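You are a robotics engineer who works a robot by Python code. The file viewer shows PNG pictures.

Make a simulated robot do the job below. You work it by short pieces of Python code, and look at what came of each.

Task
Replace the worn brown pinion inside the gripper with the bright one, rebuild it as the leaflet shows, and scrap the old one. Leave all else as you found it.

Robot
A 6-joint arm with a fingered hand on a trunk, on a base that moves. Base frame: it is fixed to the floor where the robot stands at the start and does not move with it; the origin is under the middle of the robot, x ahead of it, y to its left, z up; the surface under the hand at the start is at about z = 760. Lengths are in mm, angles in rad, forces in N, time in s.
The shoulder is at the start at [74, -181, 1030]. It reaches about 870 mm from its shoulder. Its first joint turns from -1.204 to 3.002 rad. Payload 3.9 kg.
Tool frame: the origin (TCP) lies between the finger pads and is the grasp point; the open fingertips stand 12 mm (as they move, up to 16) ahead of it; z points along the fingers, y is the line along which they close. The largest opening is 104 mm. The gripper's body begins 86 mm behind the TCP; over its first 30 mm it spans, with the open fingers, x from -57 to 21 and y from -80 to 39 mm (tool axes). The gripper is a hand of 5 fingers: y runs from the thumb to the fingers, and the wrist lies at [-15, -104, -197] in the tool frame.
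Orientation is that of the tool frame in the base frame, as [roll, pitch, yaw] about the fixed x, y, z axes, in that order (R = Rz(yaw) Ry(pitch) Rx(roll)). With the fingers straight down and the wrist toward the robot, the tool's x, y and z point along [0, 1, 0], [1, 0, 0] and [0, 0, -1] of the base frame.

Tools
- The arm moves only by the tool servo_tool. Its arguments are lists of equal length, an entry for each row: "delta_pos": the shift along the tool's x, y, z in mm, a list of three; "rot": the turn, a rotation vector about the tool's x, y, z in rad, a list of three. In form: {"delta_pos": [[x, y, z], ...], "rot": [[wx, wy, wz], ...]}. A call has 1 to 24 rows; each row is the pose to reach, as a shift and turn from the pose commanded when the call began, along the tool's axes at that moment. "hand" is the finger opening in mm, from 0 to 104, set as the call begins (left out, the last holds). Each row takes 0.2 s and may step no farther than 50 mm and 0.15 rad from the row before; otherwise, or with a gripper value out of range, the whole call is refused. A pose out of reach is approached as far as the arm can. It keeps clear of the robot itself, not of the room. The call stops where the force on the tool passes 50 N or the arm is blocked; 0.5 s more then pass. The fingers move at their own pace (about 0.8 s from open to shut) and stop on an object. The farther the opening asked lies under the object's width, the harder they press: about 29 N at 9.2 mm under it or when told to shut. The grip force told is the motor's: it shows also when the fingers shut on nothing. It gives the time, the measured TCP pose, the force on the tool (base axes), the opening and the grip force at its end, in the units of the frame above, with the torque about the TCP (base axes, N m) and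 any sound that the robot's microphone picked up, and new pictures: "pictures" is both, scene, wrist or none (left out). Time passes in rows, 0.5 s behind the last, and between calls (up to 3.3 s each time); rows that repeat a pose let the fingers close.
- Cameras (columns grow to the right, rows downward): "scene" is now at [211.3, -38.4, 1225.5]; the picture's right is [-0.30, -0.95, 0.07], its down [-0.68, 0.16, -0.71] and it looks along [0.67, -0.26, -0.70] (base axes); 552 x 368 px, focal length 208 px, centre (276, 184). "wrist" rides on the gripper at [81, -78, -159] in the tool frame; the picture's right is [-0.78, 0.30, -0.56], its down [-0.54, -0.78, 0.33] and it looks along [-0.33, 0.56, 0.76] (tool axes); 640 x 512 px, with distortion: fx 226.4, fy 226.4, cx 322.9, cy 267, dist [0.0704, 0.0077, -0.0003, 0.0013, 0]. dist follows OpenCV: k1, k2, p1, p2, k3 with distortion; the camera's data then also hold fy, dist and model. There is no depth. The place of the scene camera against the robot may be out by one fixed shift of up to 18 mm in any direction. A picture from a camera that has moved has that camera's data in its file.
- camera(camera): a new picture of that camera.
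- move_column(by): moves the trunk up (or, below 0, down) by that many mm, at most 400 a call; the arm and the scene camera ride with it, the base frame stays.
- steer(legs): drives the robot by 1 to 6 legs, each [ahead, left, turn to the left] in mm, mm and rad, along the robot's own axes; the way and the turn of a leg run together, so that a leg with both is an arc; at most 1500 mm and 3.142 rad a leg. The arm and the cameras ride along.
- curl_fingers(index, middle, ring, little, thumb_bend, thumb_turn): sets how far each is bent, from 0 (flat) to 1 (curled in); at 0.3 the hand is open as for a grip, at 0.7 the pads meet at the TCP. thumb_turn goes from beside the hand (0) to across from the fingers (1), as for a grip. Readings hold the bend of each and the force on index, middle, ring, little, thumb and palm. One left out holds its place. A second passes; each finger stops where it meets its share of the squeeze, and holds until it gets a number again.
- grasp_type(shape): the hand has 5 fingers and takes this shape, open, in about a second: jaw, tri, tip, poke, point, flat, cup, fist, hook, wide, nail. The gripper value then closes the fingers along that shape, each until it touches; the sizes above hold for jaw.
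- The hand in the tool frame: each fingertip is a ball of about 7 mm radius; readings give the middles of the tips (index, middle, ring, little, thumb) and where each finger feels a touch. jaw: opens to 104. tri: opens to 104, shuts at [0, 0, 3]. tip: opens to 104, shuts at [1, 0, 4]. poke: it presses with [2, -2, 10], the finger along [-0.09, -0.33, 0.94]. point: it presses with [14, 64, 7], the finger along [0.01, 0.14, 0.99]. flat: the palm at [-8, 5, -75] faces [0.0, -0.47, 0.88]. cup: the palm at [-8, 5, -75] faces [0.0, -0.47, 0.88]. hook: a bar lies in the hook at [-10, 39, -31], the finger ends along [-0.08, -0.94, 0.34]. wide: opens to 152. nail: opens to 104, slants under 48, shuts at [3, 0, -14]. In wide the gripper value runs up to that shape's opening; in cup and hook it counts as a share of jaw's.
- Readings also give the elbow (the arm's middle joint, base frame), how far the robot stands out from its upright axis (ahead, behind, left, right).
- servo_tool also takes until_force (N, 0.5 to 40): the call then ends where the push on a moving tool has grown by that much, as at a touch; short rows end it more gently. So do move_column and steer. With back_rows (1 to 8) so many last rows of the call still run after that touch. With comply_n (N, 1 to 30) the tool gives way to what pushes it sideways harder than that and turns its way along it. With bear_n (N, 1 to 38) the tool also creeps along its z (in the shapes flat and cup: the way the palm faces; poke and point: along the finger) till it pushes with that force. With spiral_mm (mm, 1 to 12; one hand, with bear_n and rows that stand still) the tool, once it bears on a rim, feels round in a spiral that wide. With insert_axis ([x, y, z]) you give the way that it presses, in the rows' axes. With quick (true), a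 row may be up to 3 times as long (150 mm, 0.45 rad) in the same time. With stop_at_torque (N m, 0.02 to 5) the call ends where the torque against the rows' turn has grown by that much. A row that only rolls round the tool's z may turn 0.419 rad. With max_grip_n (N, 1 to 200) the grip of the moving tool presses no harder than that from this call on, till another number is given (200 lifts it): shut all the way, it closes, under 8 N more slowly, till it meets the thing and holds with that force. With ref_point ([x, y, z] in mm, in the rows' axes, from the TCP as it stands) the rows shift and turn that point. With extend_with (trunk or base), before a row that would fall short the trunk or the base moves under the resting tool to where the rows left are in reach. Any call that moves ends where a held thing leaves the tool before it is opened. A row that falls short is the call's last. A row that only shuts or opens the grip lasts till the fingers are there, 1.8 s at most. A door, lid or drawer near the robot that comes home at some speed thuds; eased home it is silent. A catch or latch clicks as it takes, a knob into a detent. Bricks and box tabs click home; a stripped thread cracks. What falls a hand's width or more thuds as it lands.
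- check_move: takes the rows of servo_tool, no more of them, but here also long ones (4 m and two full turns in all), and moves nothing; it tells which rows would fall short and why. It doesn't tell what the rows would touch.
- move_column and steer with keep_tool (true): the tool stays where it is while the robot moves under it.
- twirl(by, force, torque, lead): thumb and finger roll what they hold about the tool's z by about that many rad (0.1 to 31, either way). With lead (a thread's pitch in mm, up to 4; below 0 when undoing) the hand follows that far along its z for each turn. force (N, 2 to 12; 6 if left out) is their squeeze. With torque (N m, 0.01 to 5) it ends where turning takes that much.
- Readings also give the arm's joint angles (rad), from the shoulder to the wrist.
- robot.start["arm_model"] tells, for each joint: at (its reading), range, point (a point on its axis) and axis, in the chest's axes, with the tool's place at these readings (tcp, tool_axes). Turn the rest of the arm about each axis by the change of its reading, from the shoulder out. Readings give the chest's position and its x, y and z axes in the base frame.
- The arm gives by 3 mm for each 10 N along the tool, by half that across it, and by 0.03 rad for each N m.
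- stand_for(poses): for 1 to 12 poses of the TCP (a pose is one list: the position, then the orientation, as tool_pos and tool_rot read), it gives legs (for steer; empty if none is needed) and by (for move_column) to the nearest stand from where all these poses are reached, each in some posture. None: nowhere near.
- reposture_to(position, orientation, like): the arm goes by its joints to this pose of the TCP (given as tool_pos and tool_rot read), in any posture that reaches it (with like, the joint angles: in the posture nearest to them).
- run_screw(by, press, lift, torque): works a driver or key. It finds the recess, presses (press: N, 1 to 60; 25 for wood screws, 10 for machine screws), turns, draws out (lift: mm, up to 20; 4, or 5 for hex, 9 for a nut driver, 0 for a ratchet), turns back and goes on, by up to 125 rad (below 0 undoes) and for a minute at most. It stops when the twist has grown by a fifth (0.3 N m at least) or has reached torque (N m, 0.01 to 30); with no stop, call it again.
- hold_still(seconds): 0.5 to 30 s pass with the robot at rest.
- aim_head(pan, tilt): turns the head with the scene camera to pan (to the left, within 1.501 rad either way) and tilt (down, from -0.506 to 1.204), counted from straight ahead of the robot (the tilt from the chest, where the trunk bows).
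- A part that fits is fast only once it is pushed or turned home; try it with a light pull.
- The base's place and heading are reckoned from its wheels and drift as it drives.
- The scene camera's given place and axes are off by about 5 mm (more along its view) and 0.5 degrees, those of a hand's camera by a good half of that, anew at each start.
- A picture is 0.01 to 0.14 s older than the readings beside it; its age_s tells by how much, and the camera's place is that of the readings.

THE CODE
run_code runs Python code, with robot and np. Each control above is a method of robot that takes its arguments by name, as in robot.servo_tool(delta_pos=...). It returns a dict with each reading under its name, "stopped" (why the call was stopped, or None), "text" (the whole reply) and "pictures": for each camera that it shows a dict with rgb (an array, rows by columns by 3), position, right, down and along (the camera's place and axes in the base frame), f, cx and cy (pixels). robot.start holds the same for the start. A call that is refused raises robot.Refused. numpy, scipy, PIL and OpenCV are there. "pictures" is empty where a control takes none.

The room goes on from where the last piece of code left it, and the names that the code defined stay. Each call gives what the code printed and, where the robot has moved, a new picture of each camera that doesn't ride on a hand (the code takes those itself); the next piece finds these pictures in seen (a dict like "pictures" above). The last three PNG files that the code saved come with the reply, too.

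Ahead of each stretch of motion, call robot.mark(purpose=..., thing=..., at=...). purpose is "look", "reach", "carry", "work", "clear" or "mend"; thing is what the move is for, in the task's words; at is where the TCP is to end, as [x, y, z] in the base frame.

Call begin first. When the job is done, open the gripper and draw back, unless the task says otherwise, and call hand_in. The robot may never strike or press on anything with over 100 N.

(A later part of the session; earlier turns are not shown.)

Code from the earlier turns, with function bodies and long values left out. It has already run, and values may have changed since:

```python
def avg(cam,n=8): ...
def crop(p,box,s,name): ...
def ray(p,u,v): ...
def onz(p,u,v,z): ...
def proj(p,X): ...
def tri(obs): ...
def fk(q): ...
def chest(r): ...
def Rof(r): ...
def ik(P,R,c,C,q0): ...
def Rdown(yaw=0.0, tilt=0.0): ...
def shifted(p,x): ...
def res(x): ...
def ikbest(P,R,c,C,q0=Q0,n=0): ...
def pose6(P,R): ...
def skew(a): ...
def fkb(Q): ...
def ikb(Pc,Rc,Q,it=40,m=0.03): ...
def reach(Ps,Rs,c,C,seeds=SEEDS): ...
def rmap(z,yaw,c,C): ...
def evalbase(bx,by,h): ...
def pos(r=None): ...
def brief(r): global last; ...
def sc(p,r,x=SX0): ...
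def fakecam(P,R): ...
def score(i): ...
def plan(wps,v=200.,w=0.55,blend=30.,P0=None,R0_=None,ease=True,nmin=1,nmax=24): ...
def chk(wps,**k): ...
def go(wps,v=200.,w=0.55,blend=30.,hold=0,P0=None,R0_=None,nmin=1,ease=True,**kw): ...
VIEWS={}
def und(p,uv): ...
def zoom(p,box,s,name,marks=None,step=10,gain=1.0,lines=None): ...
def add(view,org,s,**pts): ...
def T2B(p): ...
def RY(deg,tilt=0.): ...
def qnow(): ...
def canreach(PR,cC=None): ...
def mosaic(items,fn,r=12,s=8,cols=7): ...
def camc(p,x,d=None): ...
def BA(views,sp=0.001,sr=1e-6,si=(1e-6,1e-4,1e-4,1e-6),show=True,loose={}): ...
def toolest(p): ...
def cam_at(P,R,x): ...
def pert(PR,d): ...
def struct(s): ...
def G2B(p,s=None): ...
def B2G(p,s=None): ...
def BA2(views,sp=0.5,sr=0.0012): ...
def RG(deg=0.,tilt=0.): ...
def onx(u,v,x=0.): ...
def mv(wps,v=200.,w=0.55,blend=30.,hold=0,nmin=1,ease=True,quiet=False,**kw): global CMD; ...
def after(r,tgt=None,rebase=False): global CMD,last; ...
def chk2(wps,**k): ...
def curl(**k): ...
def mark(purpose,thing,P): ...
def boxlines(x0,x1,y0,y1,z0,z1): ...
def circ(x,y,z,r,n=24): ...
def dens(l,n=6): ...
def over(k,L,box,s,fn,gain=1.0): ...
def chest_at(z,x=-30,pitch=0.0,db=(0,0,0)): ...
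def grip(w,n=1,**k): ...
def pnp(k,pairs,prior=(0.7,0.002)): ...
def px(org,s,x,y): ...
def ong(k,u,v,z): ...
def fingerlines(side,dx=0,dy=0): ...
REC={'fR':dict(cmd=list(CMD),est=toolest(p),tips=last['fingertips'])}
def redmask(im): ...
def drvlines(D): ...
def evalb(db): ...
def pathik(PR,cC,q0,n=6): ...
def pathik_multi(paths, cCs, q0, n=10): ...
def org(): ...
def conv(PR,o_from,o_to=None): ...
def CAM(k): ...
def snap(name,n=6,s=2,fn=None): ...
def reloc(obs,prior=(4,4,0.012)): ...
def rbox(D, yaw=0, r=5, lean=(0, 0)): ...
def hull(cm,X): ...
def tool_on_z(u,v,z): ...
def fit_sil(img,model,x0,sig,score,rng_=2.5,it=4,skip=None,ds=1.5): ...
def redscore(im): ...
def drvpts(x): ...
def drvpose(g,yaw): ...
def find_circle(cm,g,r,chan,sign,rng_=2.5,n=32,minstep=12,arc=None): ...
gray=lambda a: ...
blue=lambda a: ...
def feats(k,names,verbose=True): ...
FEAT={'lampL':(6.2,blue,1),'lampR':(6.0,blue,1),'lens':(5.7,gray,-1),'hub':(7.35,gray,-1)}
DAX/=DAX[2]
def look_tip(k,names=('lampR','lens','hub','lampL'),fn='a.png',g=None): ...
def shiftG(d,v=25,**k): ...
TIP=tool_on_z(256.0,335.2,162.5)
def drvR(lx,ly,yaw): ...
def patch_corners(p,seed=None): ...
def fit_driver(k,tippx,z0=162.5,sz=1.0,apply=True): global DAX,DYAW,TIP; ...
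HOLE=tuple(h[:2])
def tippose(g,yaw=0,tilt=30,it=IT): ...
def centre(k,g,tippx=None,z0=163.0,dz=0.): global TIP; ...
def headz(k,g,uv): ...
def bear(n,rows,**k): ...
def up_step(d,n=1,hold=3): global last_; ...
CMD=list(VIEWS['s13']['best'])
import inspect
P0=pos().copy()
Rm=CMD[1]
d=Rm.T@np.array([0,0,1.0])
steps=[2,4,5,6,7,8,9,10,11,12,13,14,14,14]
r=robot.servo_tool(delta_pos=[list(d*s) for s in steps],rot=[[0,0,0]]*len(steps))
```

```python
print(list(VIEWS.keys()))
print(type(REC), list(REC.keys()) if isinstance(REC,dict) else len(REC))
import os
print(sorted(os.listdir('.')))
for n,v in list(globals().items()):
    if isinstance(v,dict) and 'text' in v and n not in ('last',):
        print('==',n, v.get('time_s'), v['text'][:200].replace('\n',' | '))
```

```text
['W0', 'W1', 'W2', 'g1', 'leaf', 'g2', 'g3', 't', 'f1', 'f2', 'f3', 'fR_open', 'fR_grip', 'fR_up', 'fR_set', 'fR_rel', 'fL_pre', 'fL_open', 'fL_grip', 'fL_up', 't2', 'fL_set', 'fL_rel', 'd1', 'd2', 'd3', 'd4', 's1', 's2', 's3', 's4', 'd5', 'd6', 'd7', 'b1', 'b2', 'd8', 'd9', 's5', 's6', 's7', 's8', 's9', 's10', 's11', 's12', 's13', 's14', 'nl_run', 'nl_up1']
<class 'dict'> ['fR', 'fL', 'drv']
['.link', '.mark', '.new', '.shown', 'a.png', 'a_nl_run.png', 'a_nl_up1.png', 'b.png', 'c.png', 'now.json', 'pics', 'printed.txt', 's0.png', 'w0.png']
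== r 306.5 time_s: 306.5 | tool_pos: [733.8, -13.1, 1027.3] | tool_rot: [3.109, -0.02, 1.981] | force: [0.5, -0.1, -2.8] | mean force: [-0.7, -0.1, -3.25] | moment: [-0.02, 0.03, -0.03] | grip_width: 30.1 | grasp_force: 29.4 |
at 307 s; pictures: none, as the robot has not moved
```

```python
from PIL import Image
import cv2
tiles=[]
for k in ['s5','s6','s7','s8','s9','s10','s11','s12','s13','s14']:
    V=VIEWS[k]; im=np.clip(V['rgb'],0,255).astype(np.uint8)
    c=im[322:352,238:272]
    c=cv2.resize(c,None,fx=9,fy=9,interpolation=cv2.INTER_CUBIC)
    cv2.putText(c,k+' %.1f'%V['tool'][0][2],(5,20),0,0.6,(255,255,0),2)
    tiles.append(c)
    print(k, np.round(B2G(V['tool'][0]),1))
Image.fromarray(np.vstack([np.hstack(tiles[:5]),np.hstack(tiles[5:])])).save('a.png')
Image.fromarray(np.clip(VIEWS['leaf']['rgb'],0,255).astype(np.uint8)).resize((1280,1024),Image.BICUBIC).save('b.png')
```

```text
s5 [ -30.3  -58.8 1025.6]
s6 [ -32.   -53.9 1020.6]
s7 [ -31.1  -54.6 1048.6]
s8 [ -30.8  -56.6 1029.3]
s9 [ -33.1  -56.2 1021. ]
s10 [ -34.8  -58.6 1020.5]
s11 [ -35.8  -56.3 1031.5]
s12 [ -34.6  -56.8 1020.4]
s13 [ -35.2  -58.3 1025.3]
s14 [ -29.3   52.3 1026.6]
at 307 s; pictures: a.png, b.png
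```

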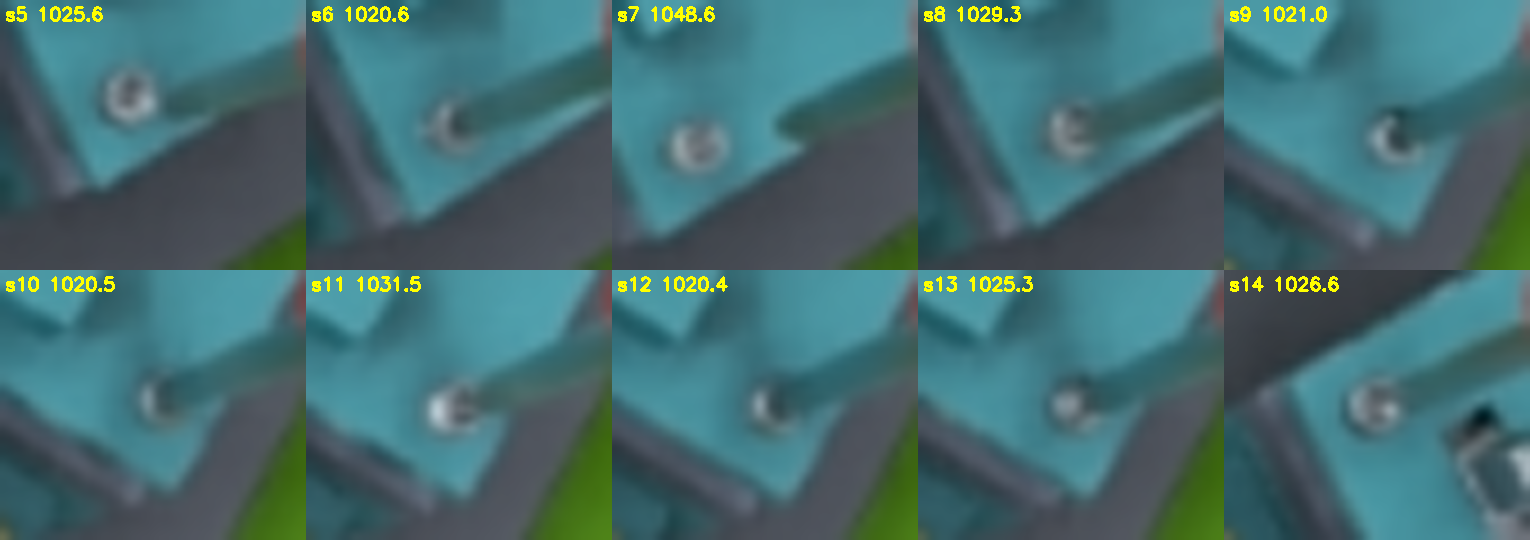

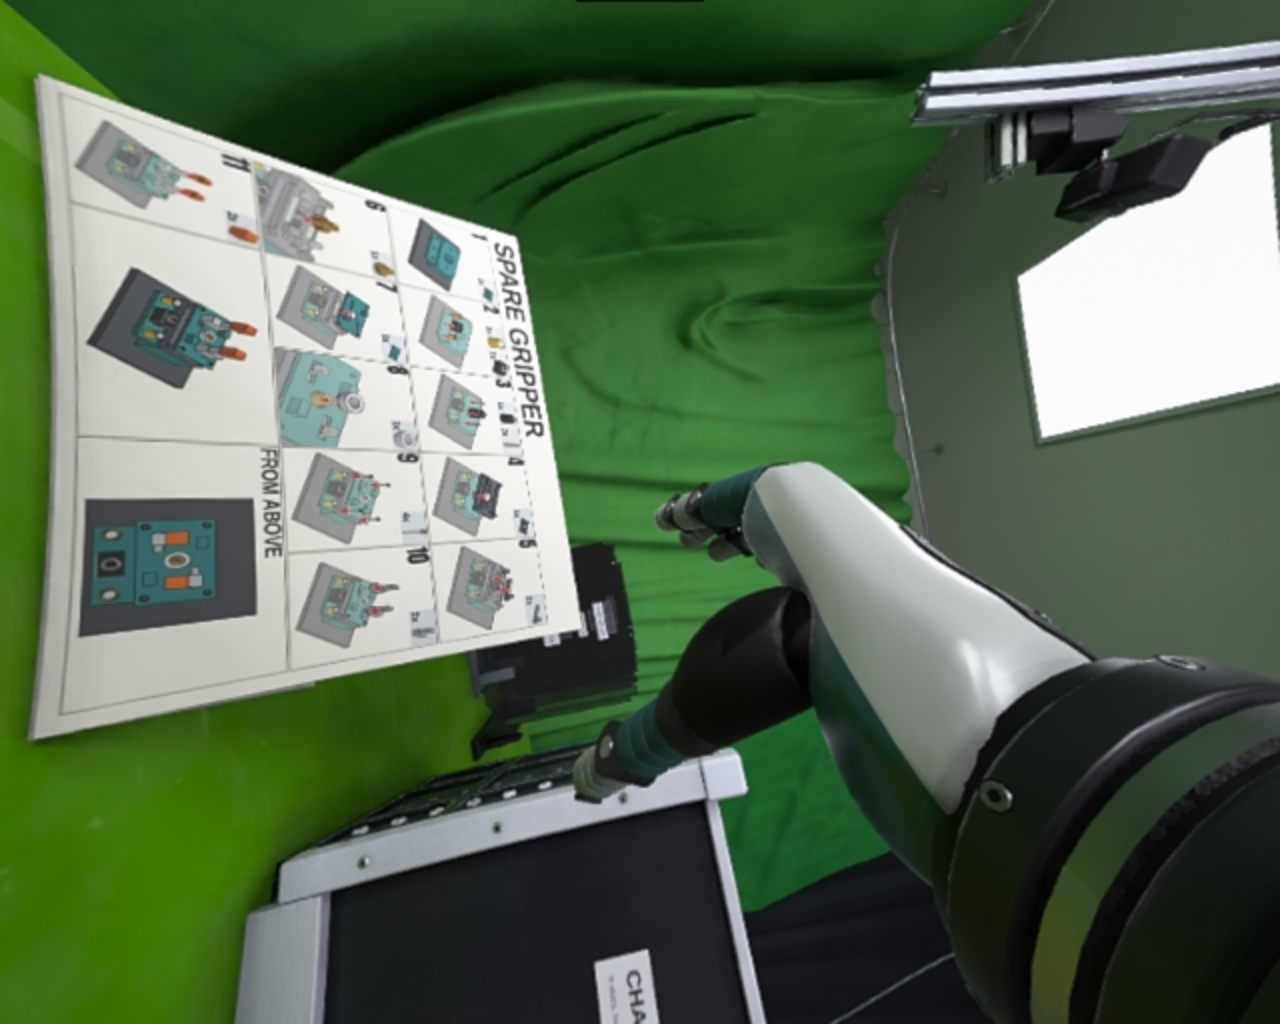

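```python
im=np.clip(VIEWS['leaf']['rgb'],0,255).astype(np.uint8)
c=im[75:285,120:225]
c=cv2.resize(c,None,fx=8,fy=8,interpolation=cv2.INTER_LANCZOS4)
Image.fromarray(np.rot90(c,1)).save('a.png')
c=im[220:280,140:220]
c=cv2.resize(c,None,fx=14,fy=14,interpolation=cv2.INTER_LANCZOS4)
Image.fromarray(np.rot90(c,1)).save('b.png')
```

```text
at 307 s; pictures: a.png, b.png
```

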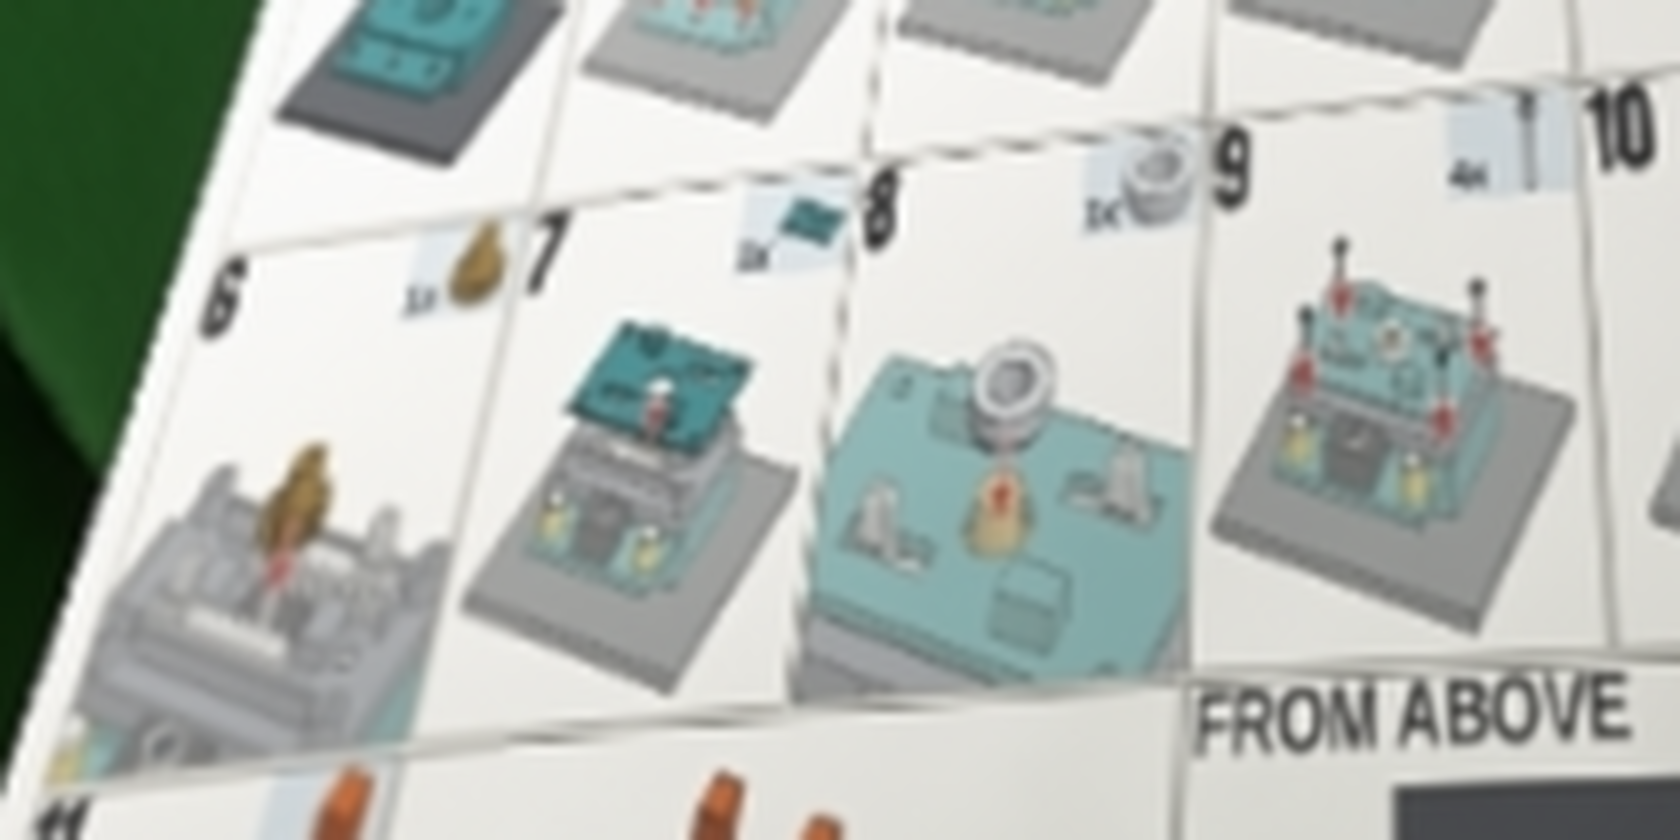

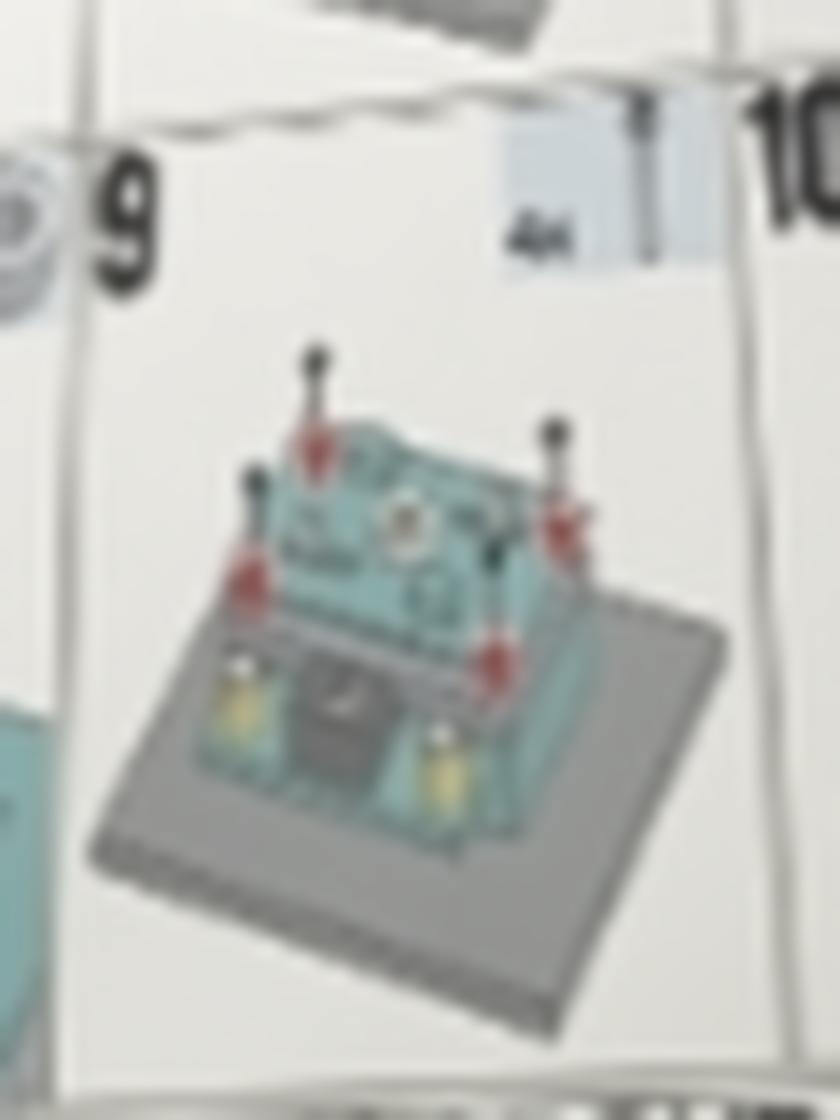

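```python
print(drvpose(np.array([-30,55,863.8]),35)[0], B2G(drvpose(np.array([-30,55,863.8]),35)[0]), B2G(CMD[0]))
for yaw in (35,20,5):
    print(yaw)
    print(chk2([drvpose(np.array([31,55,862.0]),yaw),drvpose(np.array([31,55,850.0]),yaw),drvpose(np.array([31,55,875.0]),yaw),drvpose(np.array([31,-55,875.0]),yaw),drvpose(np.array([31,-55,850.0]),yaw)]))
from scipy.spatial.transform import Rotation as Ro
print(np.round(Ro.from_matrix(CMD[1].T@drvpose(np.array([31,55,862.0]),35)[1]).as_rotvec()*1000,1))
```

```text
[ 730.06891469  -13.8705603  1027.04651357] [ -30.42670815   51.24928333 1027.04651357] [ -26.92298452   52.74550576 1027.3       ]
35
True
20
True
5
11 rows: would fall short: row 2, 3, 4, 5, 6, 7 (row 2: the arm would meet the robot's body; short by 5.0 mm and 0.052 rad; another posture of the arm reaches the last pose; with extend_with the robot looks for a place from which the rows are in reach)
fingertips at the last pose, as now bent (base frame): [[792.0, -128.0, 1010.0], [789.0, -147.0, 1009.0], [778.0, -161.0, 1014.0], [779.0, -178.0, 1025.0], [741.0, -127.0, 1011.0]]
False
[-1.8 -1.9 -1.1]
at 307 s; pictures: scene
```

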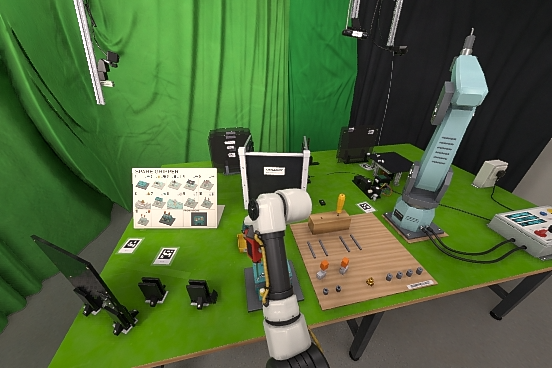

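```python
mark('reach','far-left screw',drvpose(np.array([31,55,861.0]),35)[0])
shiftG(np.array([61.0,0,-2.8]),v=90)
t=look_tip('fl1',fn='a.png',g=np.array([31,55,855.7]))
zoom(VIEWS['fl1'],(180,290,340,420),6,'b.png')
```

```text
t307.9 G[  32.1   52.2 1023.8] err [-2.  -0.6 -0.7] [0. 3. 0.] F[ 0.2 -0.7 -3.1] M[ 0.02  0.01 -0.03] w30.1 gf29.7 ff[17.3, 10.0, 0.1, 0.0, 27.3, 0.0]
   extra: {'touch': [[6.8, 23.5, 4.3], [-10.3, 20.7, 4.6], None, None, [3.4, -18.8, 2.5]]}
fl1 d [-1.04 -0.99  0.23] [-1.4  1.7  1.1] res 0.34 G [  31.32   51.79 1024.69]
tip [ 30.66  55.51 861.44] n 4
at 308 s; pictures: scene, a.png, b.png
```

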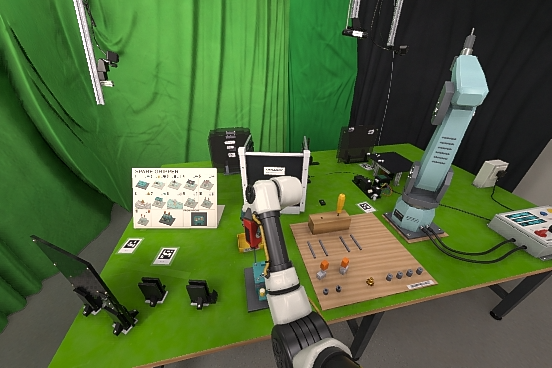

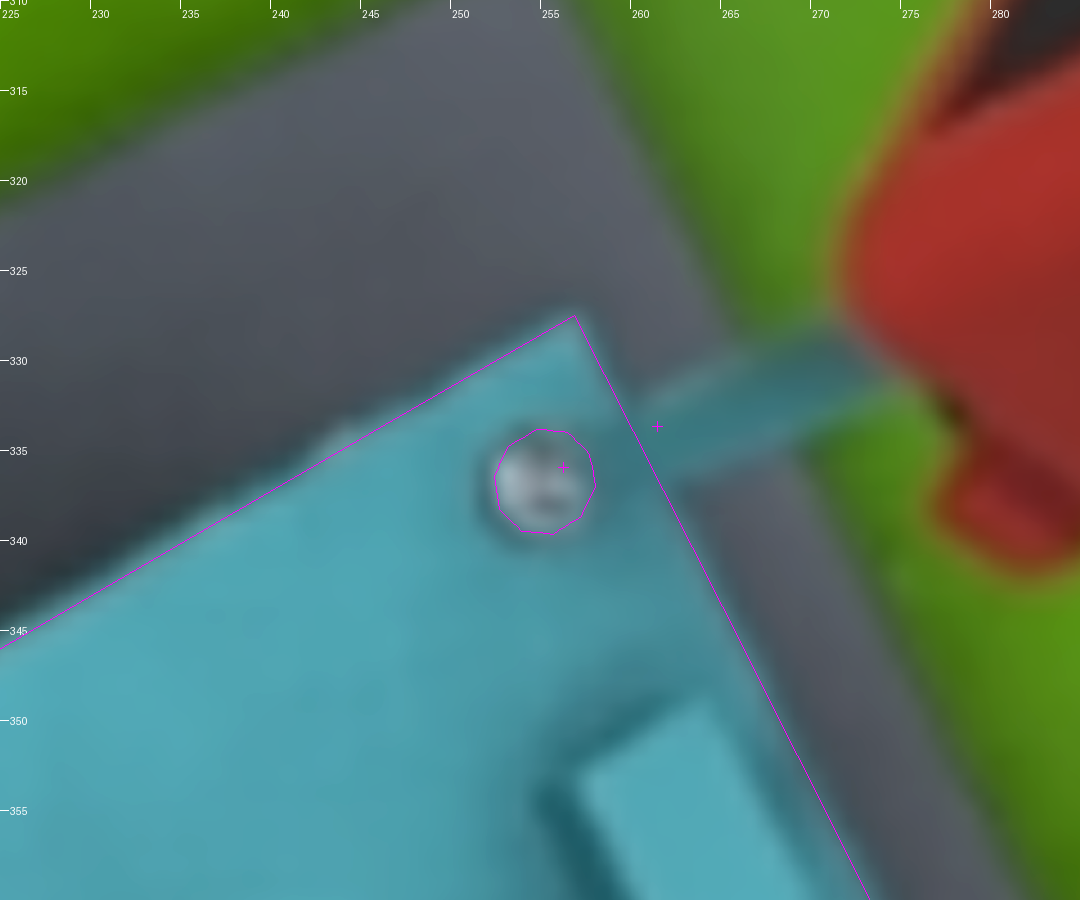

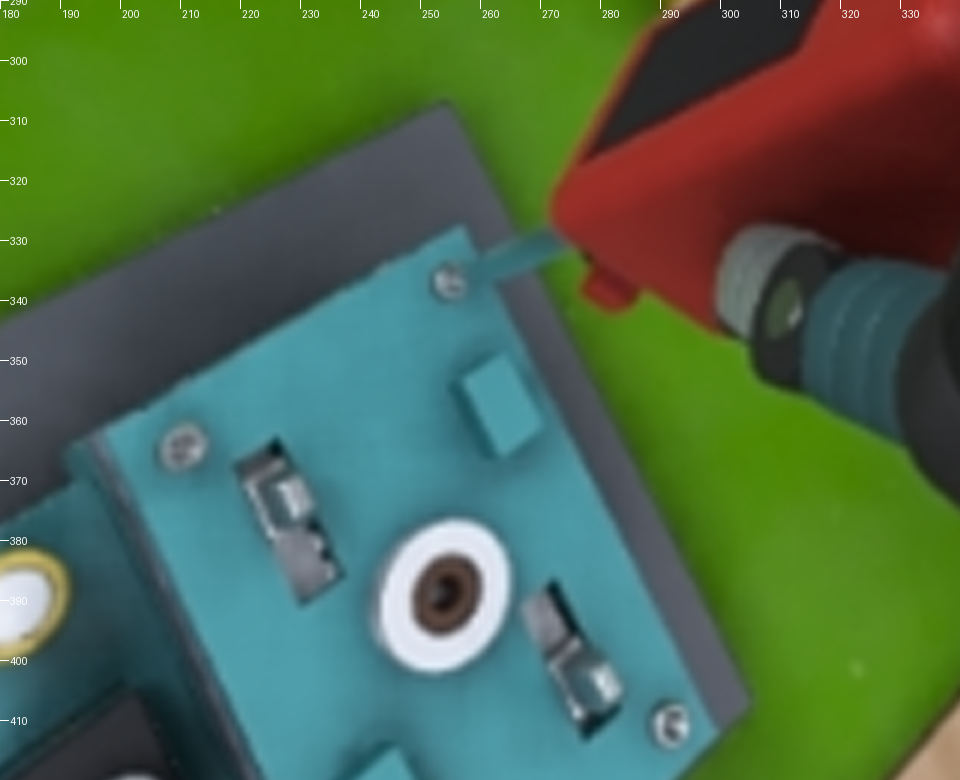

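```python
mark('work','far-left screw',drvpose(np.array([31,55,854.0]),35)[0])
def touch_down(dxy,depth,f=3,step=1.5):
    Rm=CMD[1]; a=G2B(np.array([dxy[0],dxy[1],0.]))-G2B(np.zeros(3))
    n=int(np.ceil(depth/step))
    rows=[list(Rm.T@(a*min(1,(i+1)/2)+np.array([0,0,-depth*(i+1)/n]))) for i in range(n)]
    r=robot.servo_tool(delta_pos=rows,rot=[[0,0,0]]*n,until_force=f)
    after(r,None,rebase=True)
    return r
r=touch_down((0.1,-0.4),11)
print(r['stopped'])
if r['stopped'] and r['tool_pos'][2]<1018.6:
    r=bear(13,18)
    print(r['tool_pos'],r['stopped'])
k=snap('fl2'); zoom(VIEWS['fl2'],(216,306,296,376),10,'a.png')
```

```text
t310.1 G[  32.5   52.2 1018.4] F[ 0.6 -0.8 -1.2] M[ 0.04 -0.04  0.01] w30.1 gf28.8 ff[17.4, 10.1, 0.0, 0.0, 27.1, 0.0]  STOPPED: stopped in row 8: the force on the tool changed by as much as was asked; the commanded pose now lies on the row's line, as far along as the tool got
   extra: {'touch': [[6.8, 23.3, 5.1], [-11.0, 20.9, 5.0], None, None, [3.6, -18.7, 2.0]], 'stopped in row 8': "the force on the tool changed by as much as was asked; the commanded pose now lies on the row's line, as far along as the tool got"}
stopped in row 8: the force on the tool changed by as much as was asked; the commanded pose now lies on the row's line, as far along as the tool got
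t313.9 G[  32.6   52.4 1020.2] F[-0.9  0.6 10.6] M[ 0.01  0.05 -0.02] w30.6 gf29.5 ff[18.1, 10.2, 0.1, 0.1, 28.7, 0.0]
   extra: {'mean force': [-0.26, -0.17, 9.73], 'touch': [[7.3, 22.5, 4.6], [-10.8, 20.8, 5.4], None, None, [3.6, -18.1, 1.6]]}
[792.1, -25.3, 1020.2] None
at 315 s; pictures: scene, a.png
```

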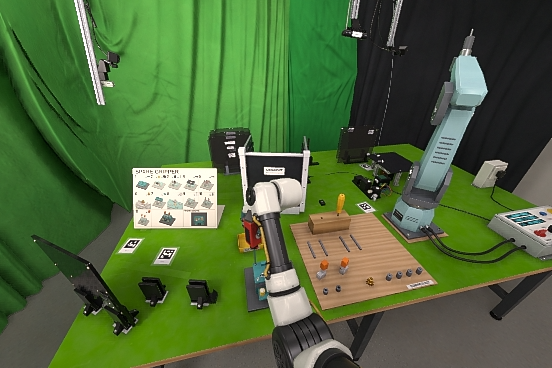

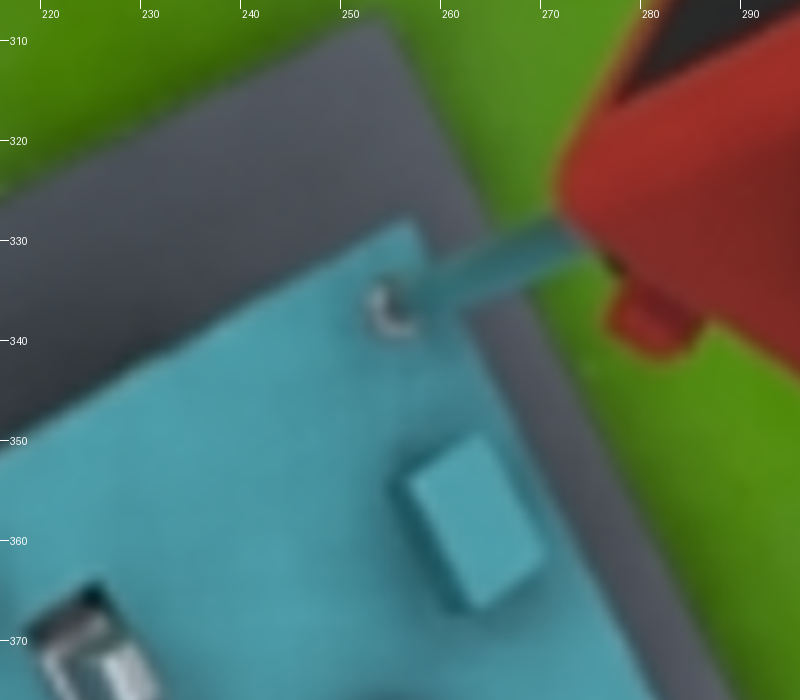

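```python
def lift_off(total=18):
    Rm=CMD[1]; d=Rm.T@np.array([0,0,1.0])
    steps=[2,4,5.5,7,8.5,10,12,15]+[total]
    r=robot.servo_tool(delta_pos=[list(d*s) for s in steps],rot=[[0,0,0]]*len(steps))
    after(r,None,rebase=True)
    return r
mark('clear','far-left screw',pos()+[0,0,14])
r=lift_off(19)
t=look_tip('fl3',fn='a.png',g=np.array([31,55,859.2]))
```

```text
t316.7 G[  31.7   51.5 1030.7] F[ 0.  -0.2 -2.4] M[-0.03  0.    0.  ] w30.5 gf29.1 ff[17.3, 9.8, 0.1, 0.0, 27.3, 0.1]
   extra: {'touch': [[7.5, 23.2, 4.5], [-10.5, 21.4, 4.3], None, None, [2.9, -18.9, 2.4]]}
fl3 d [-0.16 -0.08  0.05] [-0.1  0.3  1. ] res 0.34 G [  30.85   51.23 1031.03]
tip [ 30.96  54.97 867.78] n 4
at 317 s; pictures: scene, a.png
```

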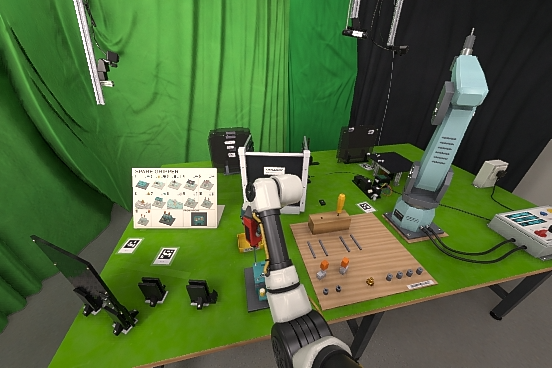

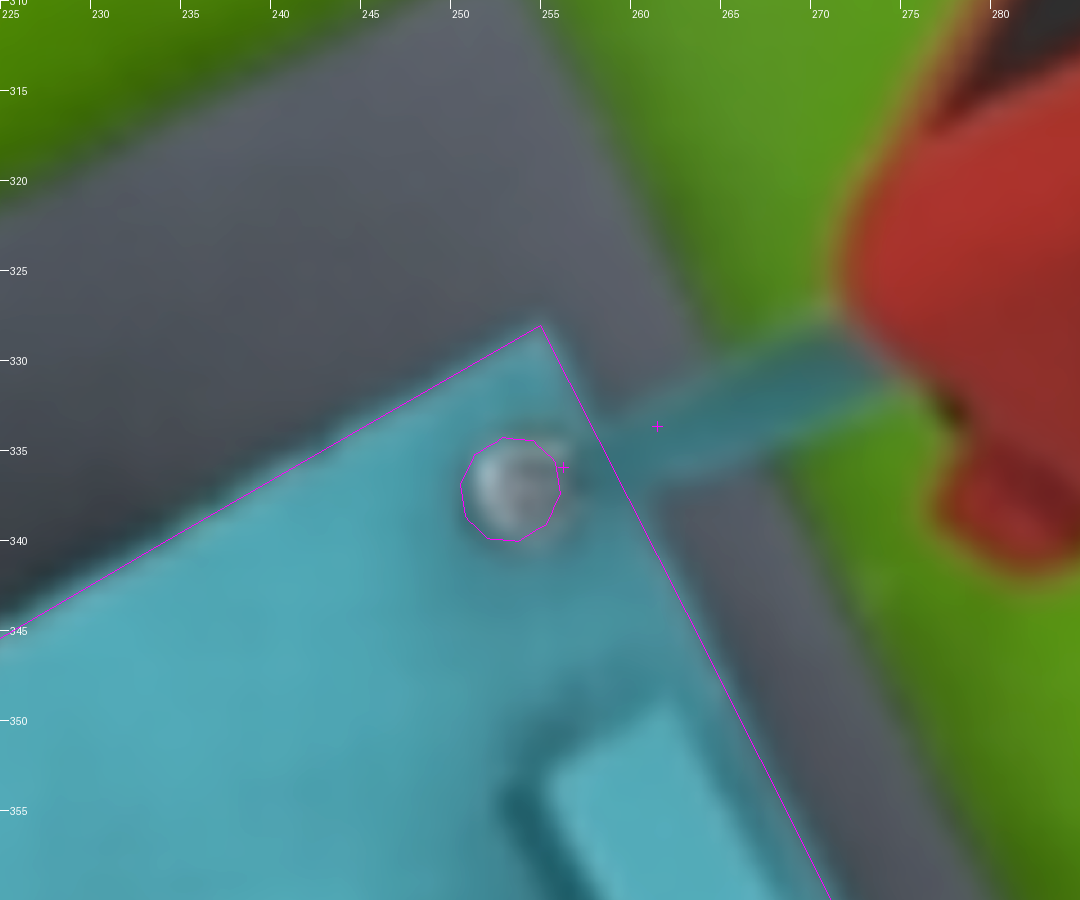

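```python
def relG(d):
    return CMD[0]+ (G2B(np.array(d,float))-G2B(np.zeros(3)))
mark('reach','far-right screw',drvpose(np.array([31,-55,861.0]),35)[0])
Rm=CMD[1].copy()
mv([(relG([0,-15,4]),Rm),(relG([0,-100,4]),Rm),(relG([0,-110,-6.5]),Rm)],v=130,blend=8)
t=look_tip('fr1',fn='a.png',g=np.array([31,-55,855.7]))
zoom(VIEWS['fr1'],(140,240,320,400),5,'b.png')
```

```text
t318.4 G[  32.4  -56.8 1024.8] err [0.7 1.8 0.6] [-0.  0. -0.] F[ 0.   0.3 -3.2] M[ 0.   -0.01  0.03] w30.5 gf28.7 ff[17.4, 9.9, 0.0, 0.1, 27.1, 0.0]
   extra: {'touch': [[6.8, 23.5, 4.7], [-11.2, 21.4, 5.2], None, None, [3.2, -19.1, 2.0]]}
fr1 d [-0.67 -0.55  0.05] [-1.   1.   1.1] res 0.35 G [  31.53  -57.99 1025.35]
tip [ 31.58 -54.39 862.1 ] n 4
at 318 s; pictures: scene, a.png, b.png
```

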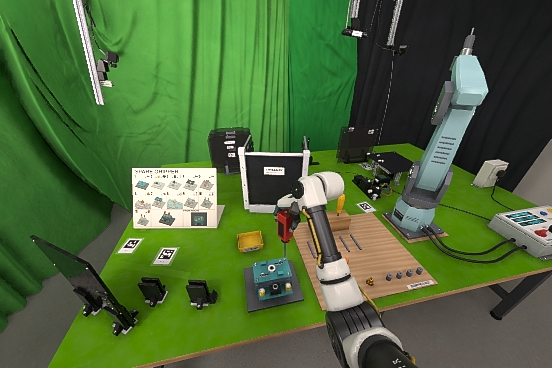

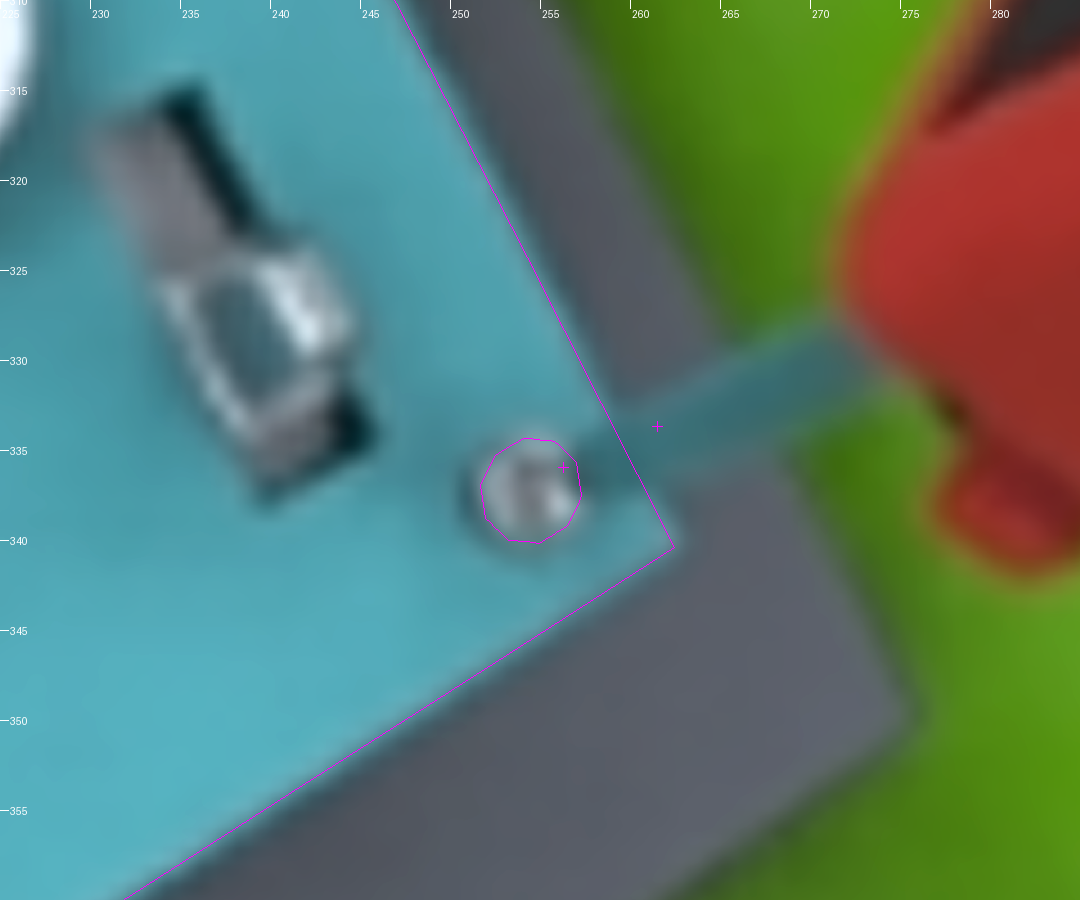

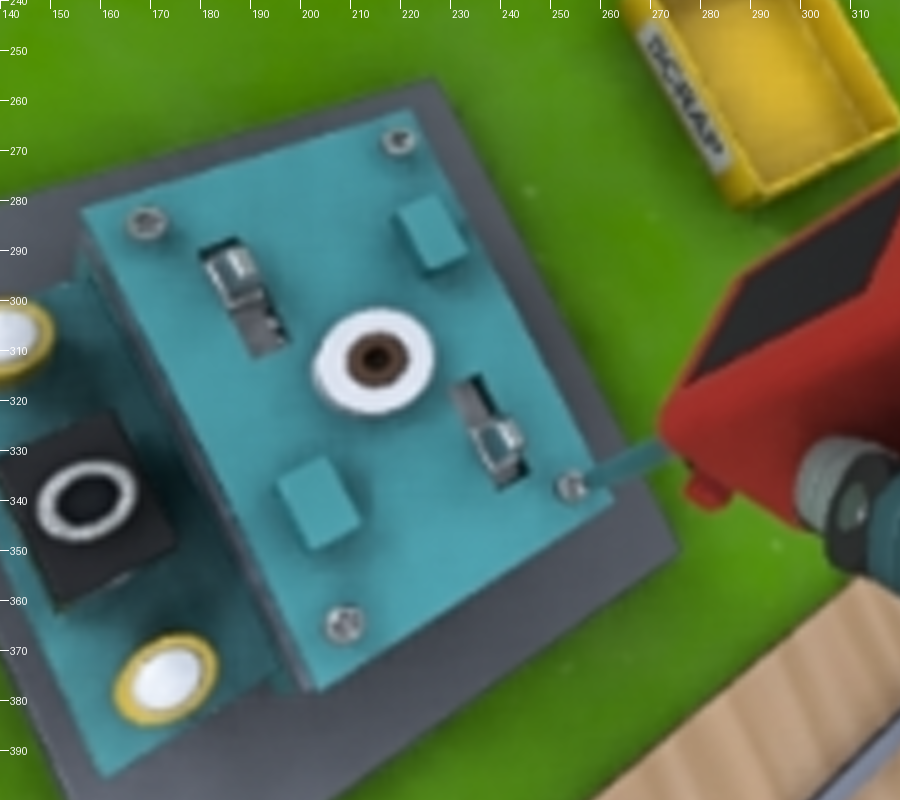

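```python
mark('work','far-right screw',drvpose(np.array([31,-55,854.0]),35)[0])
r=touch_down((-0.6,-0.6),12)
if r['stopped'] and r['tool_pos'][2]<1018.9:
    r=bear(13,20)
    print(r['tool_pos'],r['stopped'])
k=snap('fr2'); zoom(VIEWS['fr2'],(216,306,296,376),10,'a.png')
```

```text
t320.0 G[  31.6  -59.  1019.2] F[-0.  -0.8 -2.9] M[ 0.03  0.01 -0.03] w30.5 gf28.6 ff[17.4, 9.9, 0.0, 0.1, 27.2, 0.0]  STOPPED: stopped in row 6: the force on the tool changed by as much as was asked; the commanded pose now lies on the row's line, as far along as the tool got
   extra: {'touch': [[6.4, 23.0, 5.0], [-11.1, 20.6, 5.1], None, None, [2.8, -18.7, 2.3]], 'stopped in row 6': "the force on the tool changed by as much as was asked; the commanded pose now lies on the row's line, as far along as the tool got"}
at 320 s; pictures: scene, a.png
```

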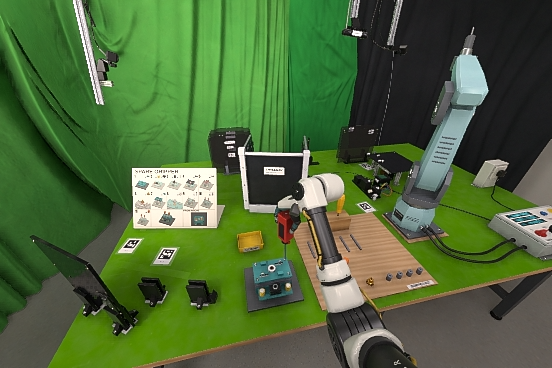

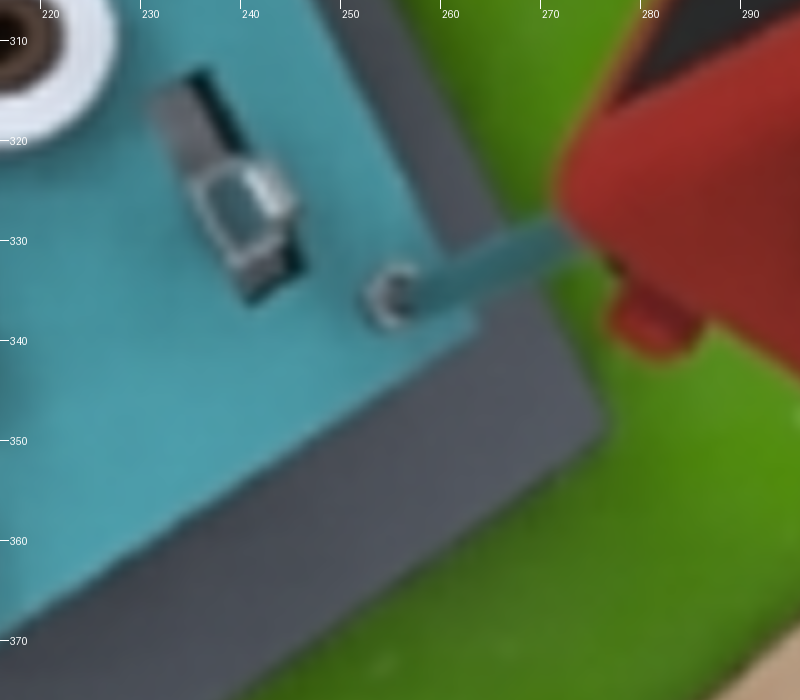

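```python
t=look_tip('fr2',fn='a.png',g=np.array([31,-55,855.7]))
```

```text
fr2 d [-0.3  -0.71  0.1 ] [-1.2  0.5  1. ] res 0.41 G [  31.6   -59.31 1019.31]
tip [ 31.29 -55.68 856.07] n 4
at 320 s; pictures: a.png
```

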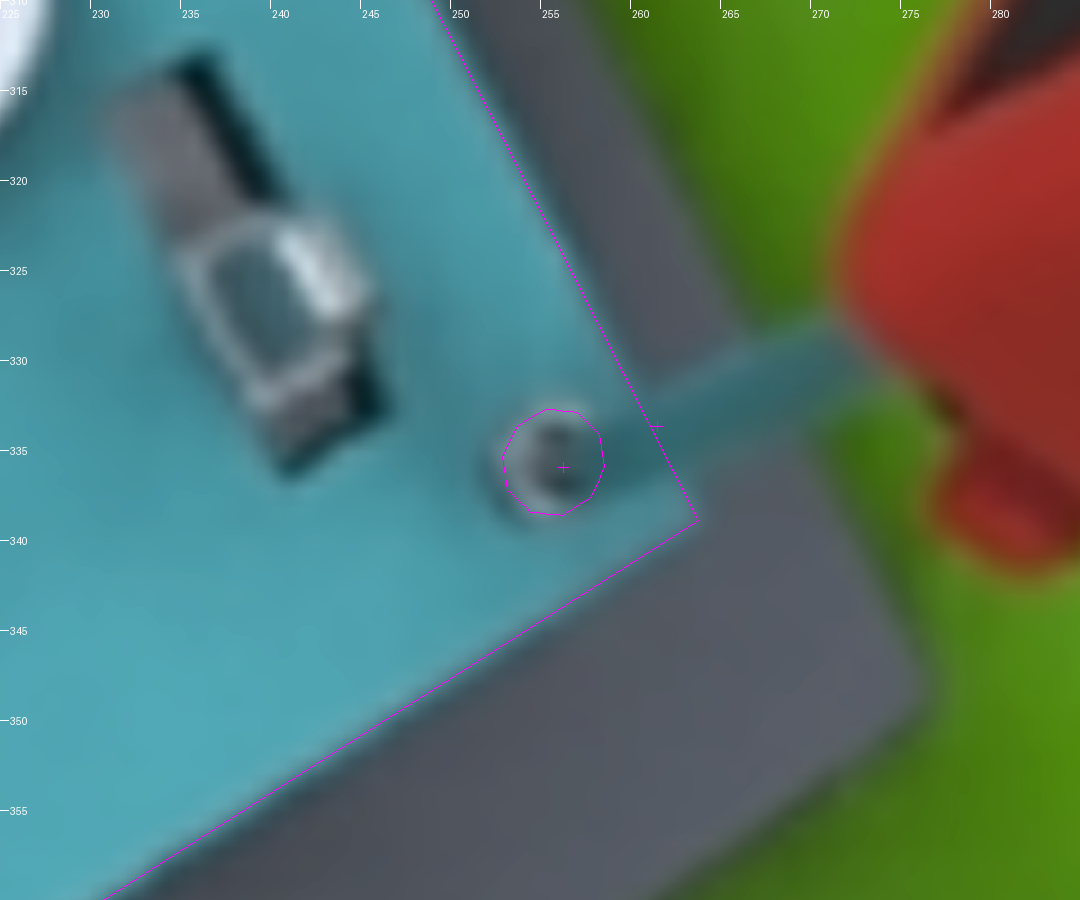

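```python
def bear_shift(dxy,n,rows):
    Rm=CMD[1]; a=G2B(np.array([dxy[0],dxy[1],0.]))-G2B(np.zeros(3))
    d=list(Rm.T@a)
    r=robot.servo_tool(delta_pos=[d]*rows,rot=[[0,0,0]]*rows,bear_n=n)
    after(r,None,rebase=True)
    return r
r=bear_shift((-0.5,0.6),13,22)
k=snap('fr3'); zoom(VIEWS['fr3'],(216,306,296,376),10,'a.png')
```

```text
t324.6 G[  32.2  -57.7 1019.2] F[-0.1 -0.3 10.3] M[ 0.05  0.08 -0.04] w31.1 gf29.2 ff[18.3, 9.7, 0.1, 0.1, 28.3, 0.1]
   extra: {'mean force': [-0.33, -0.11, 10.26], 'touch': [[6.1, 23.0, 4.4], [-10.8, 20.8, 3.8], None, None, [3.9, -18.7, 2.4]]}
at 325 s; pictures: scene, a.png
```

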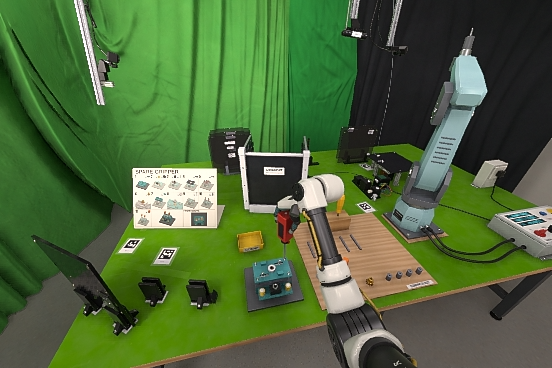

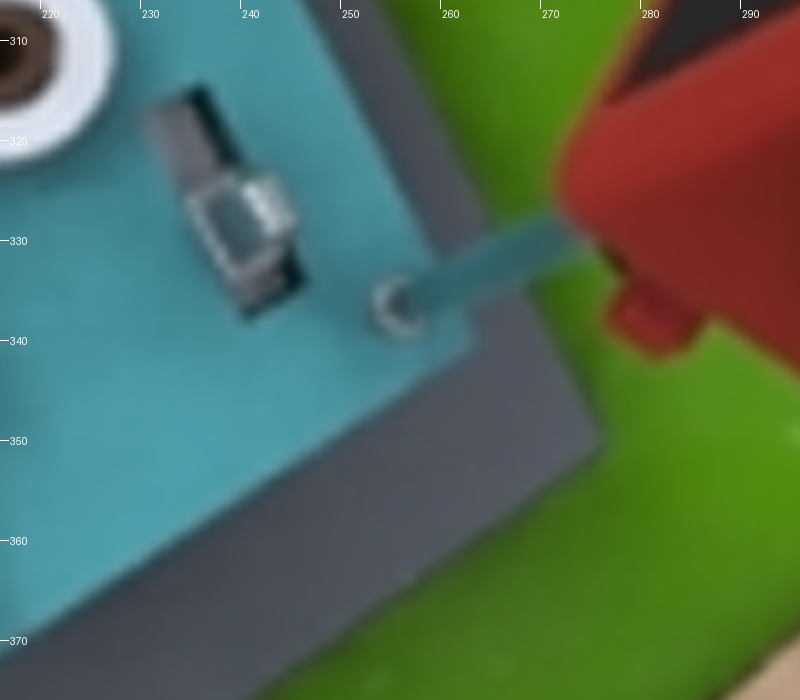

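```python
r=bear(13,8)
k=snap('fr4'); zoom(VIEWS['fr4'],(216,306,296,376),10,'a.png')
print(B2G(VIEWS['fr4']['tool'][0]))
```

```text
t330.4 G[  32.3  -57.5 1019.3] F[-0.1 -0.4  9.8] M[-0.02  0.03 -0.02] w30.8 gf28.9 ff[18.5, 10.3, 0.1, 0.1, 29.4, 0.1]
   extra: {'mean force': [-0.24, 0.38, 10.06], 'touch': [[6.2, 22.8, 3.8], [-11.6, 22.4, 4.7], None, None, [2.1, -18.1, 1.4]]}
[  32.25076173  -57.49839546 1019.3       ]
at 331 s; pictures: scene, a.png
```

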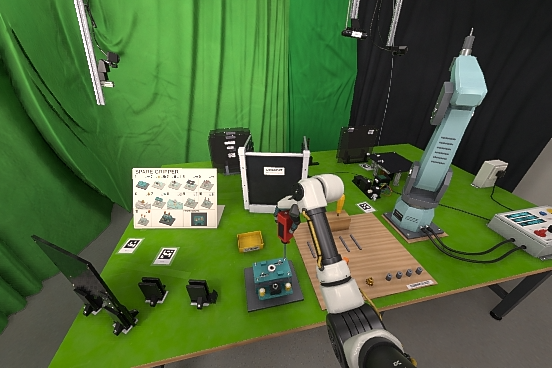

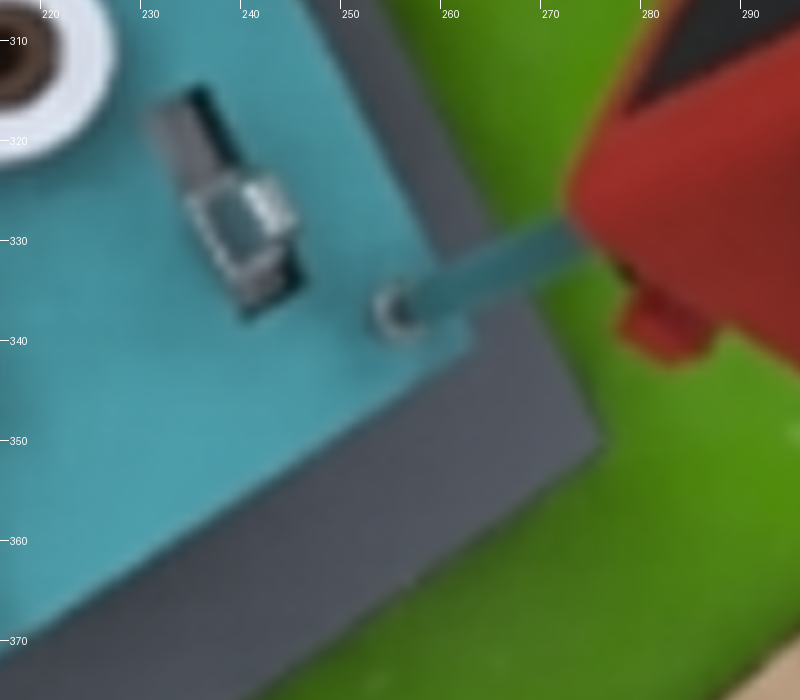

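```python
mark('clear','far-right screw',pos()+[0,0,16])
r=lift_off(23)
t=look_tip('fr5',fn='a.png',g=np.array([31,-55,859.2]))
zoom(VIEWS['fr5'],(140,160,420,400),4,'b.png')
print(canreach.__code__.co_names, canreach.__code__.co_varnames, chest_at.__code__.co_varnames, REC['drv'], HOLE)
```

```text
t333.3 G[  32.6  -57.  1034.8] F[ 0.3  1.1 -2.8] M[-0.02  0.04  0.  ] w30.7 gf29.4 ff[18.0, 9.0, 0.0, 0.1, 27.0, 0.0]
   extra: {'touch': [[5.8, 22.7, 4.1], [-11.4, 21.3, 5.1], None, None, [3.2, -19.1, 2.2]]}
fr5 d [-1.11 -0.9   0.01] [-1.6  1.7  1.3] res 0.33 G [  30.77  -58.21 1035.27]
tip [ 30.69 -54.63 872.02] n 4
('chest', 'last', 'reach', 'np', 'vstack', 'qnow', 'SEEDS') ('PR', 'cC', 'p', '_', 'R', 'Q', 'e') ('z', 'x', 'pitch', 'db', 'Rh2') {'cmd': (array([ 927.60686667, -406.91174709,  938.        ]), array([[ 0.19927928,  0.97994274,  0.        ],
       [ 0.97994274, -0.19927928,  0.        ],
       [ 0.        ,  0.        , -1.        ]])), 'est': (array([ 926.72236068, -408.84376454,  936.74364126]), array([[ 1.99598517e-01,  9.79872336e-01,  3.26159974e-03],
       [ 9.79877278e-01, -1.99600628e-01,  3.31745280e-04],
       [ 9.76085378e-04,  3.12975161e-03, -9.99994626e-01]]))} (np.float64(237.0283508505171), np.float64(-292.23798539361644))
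at 333 s; pictures: scene, a.png, b.png
```

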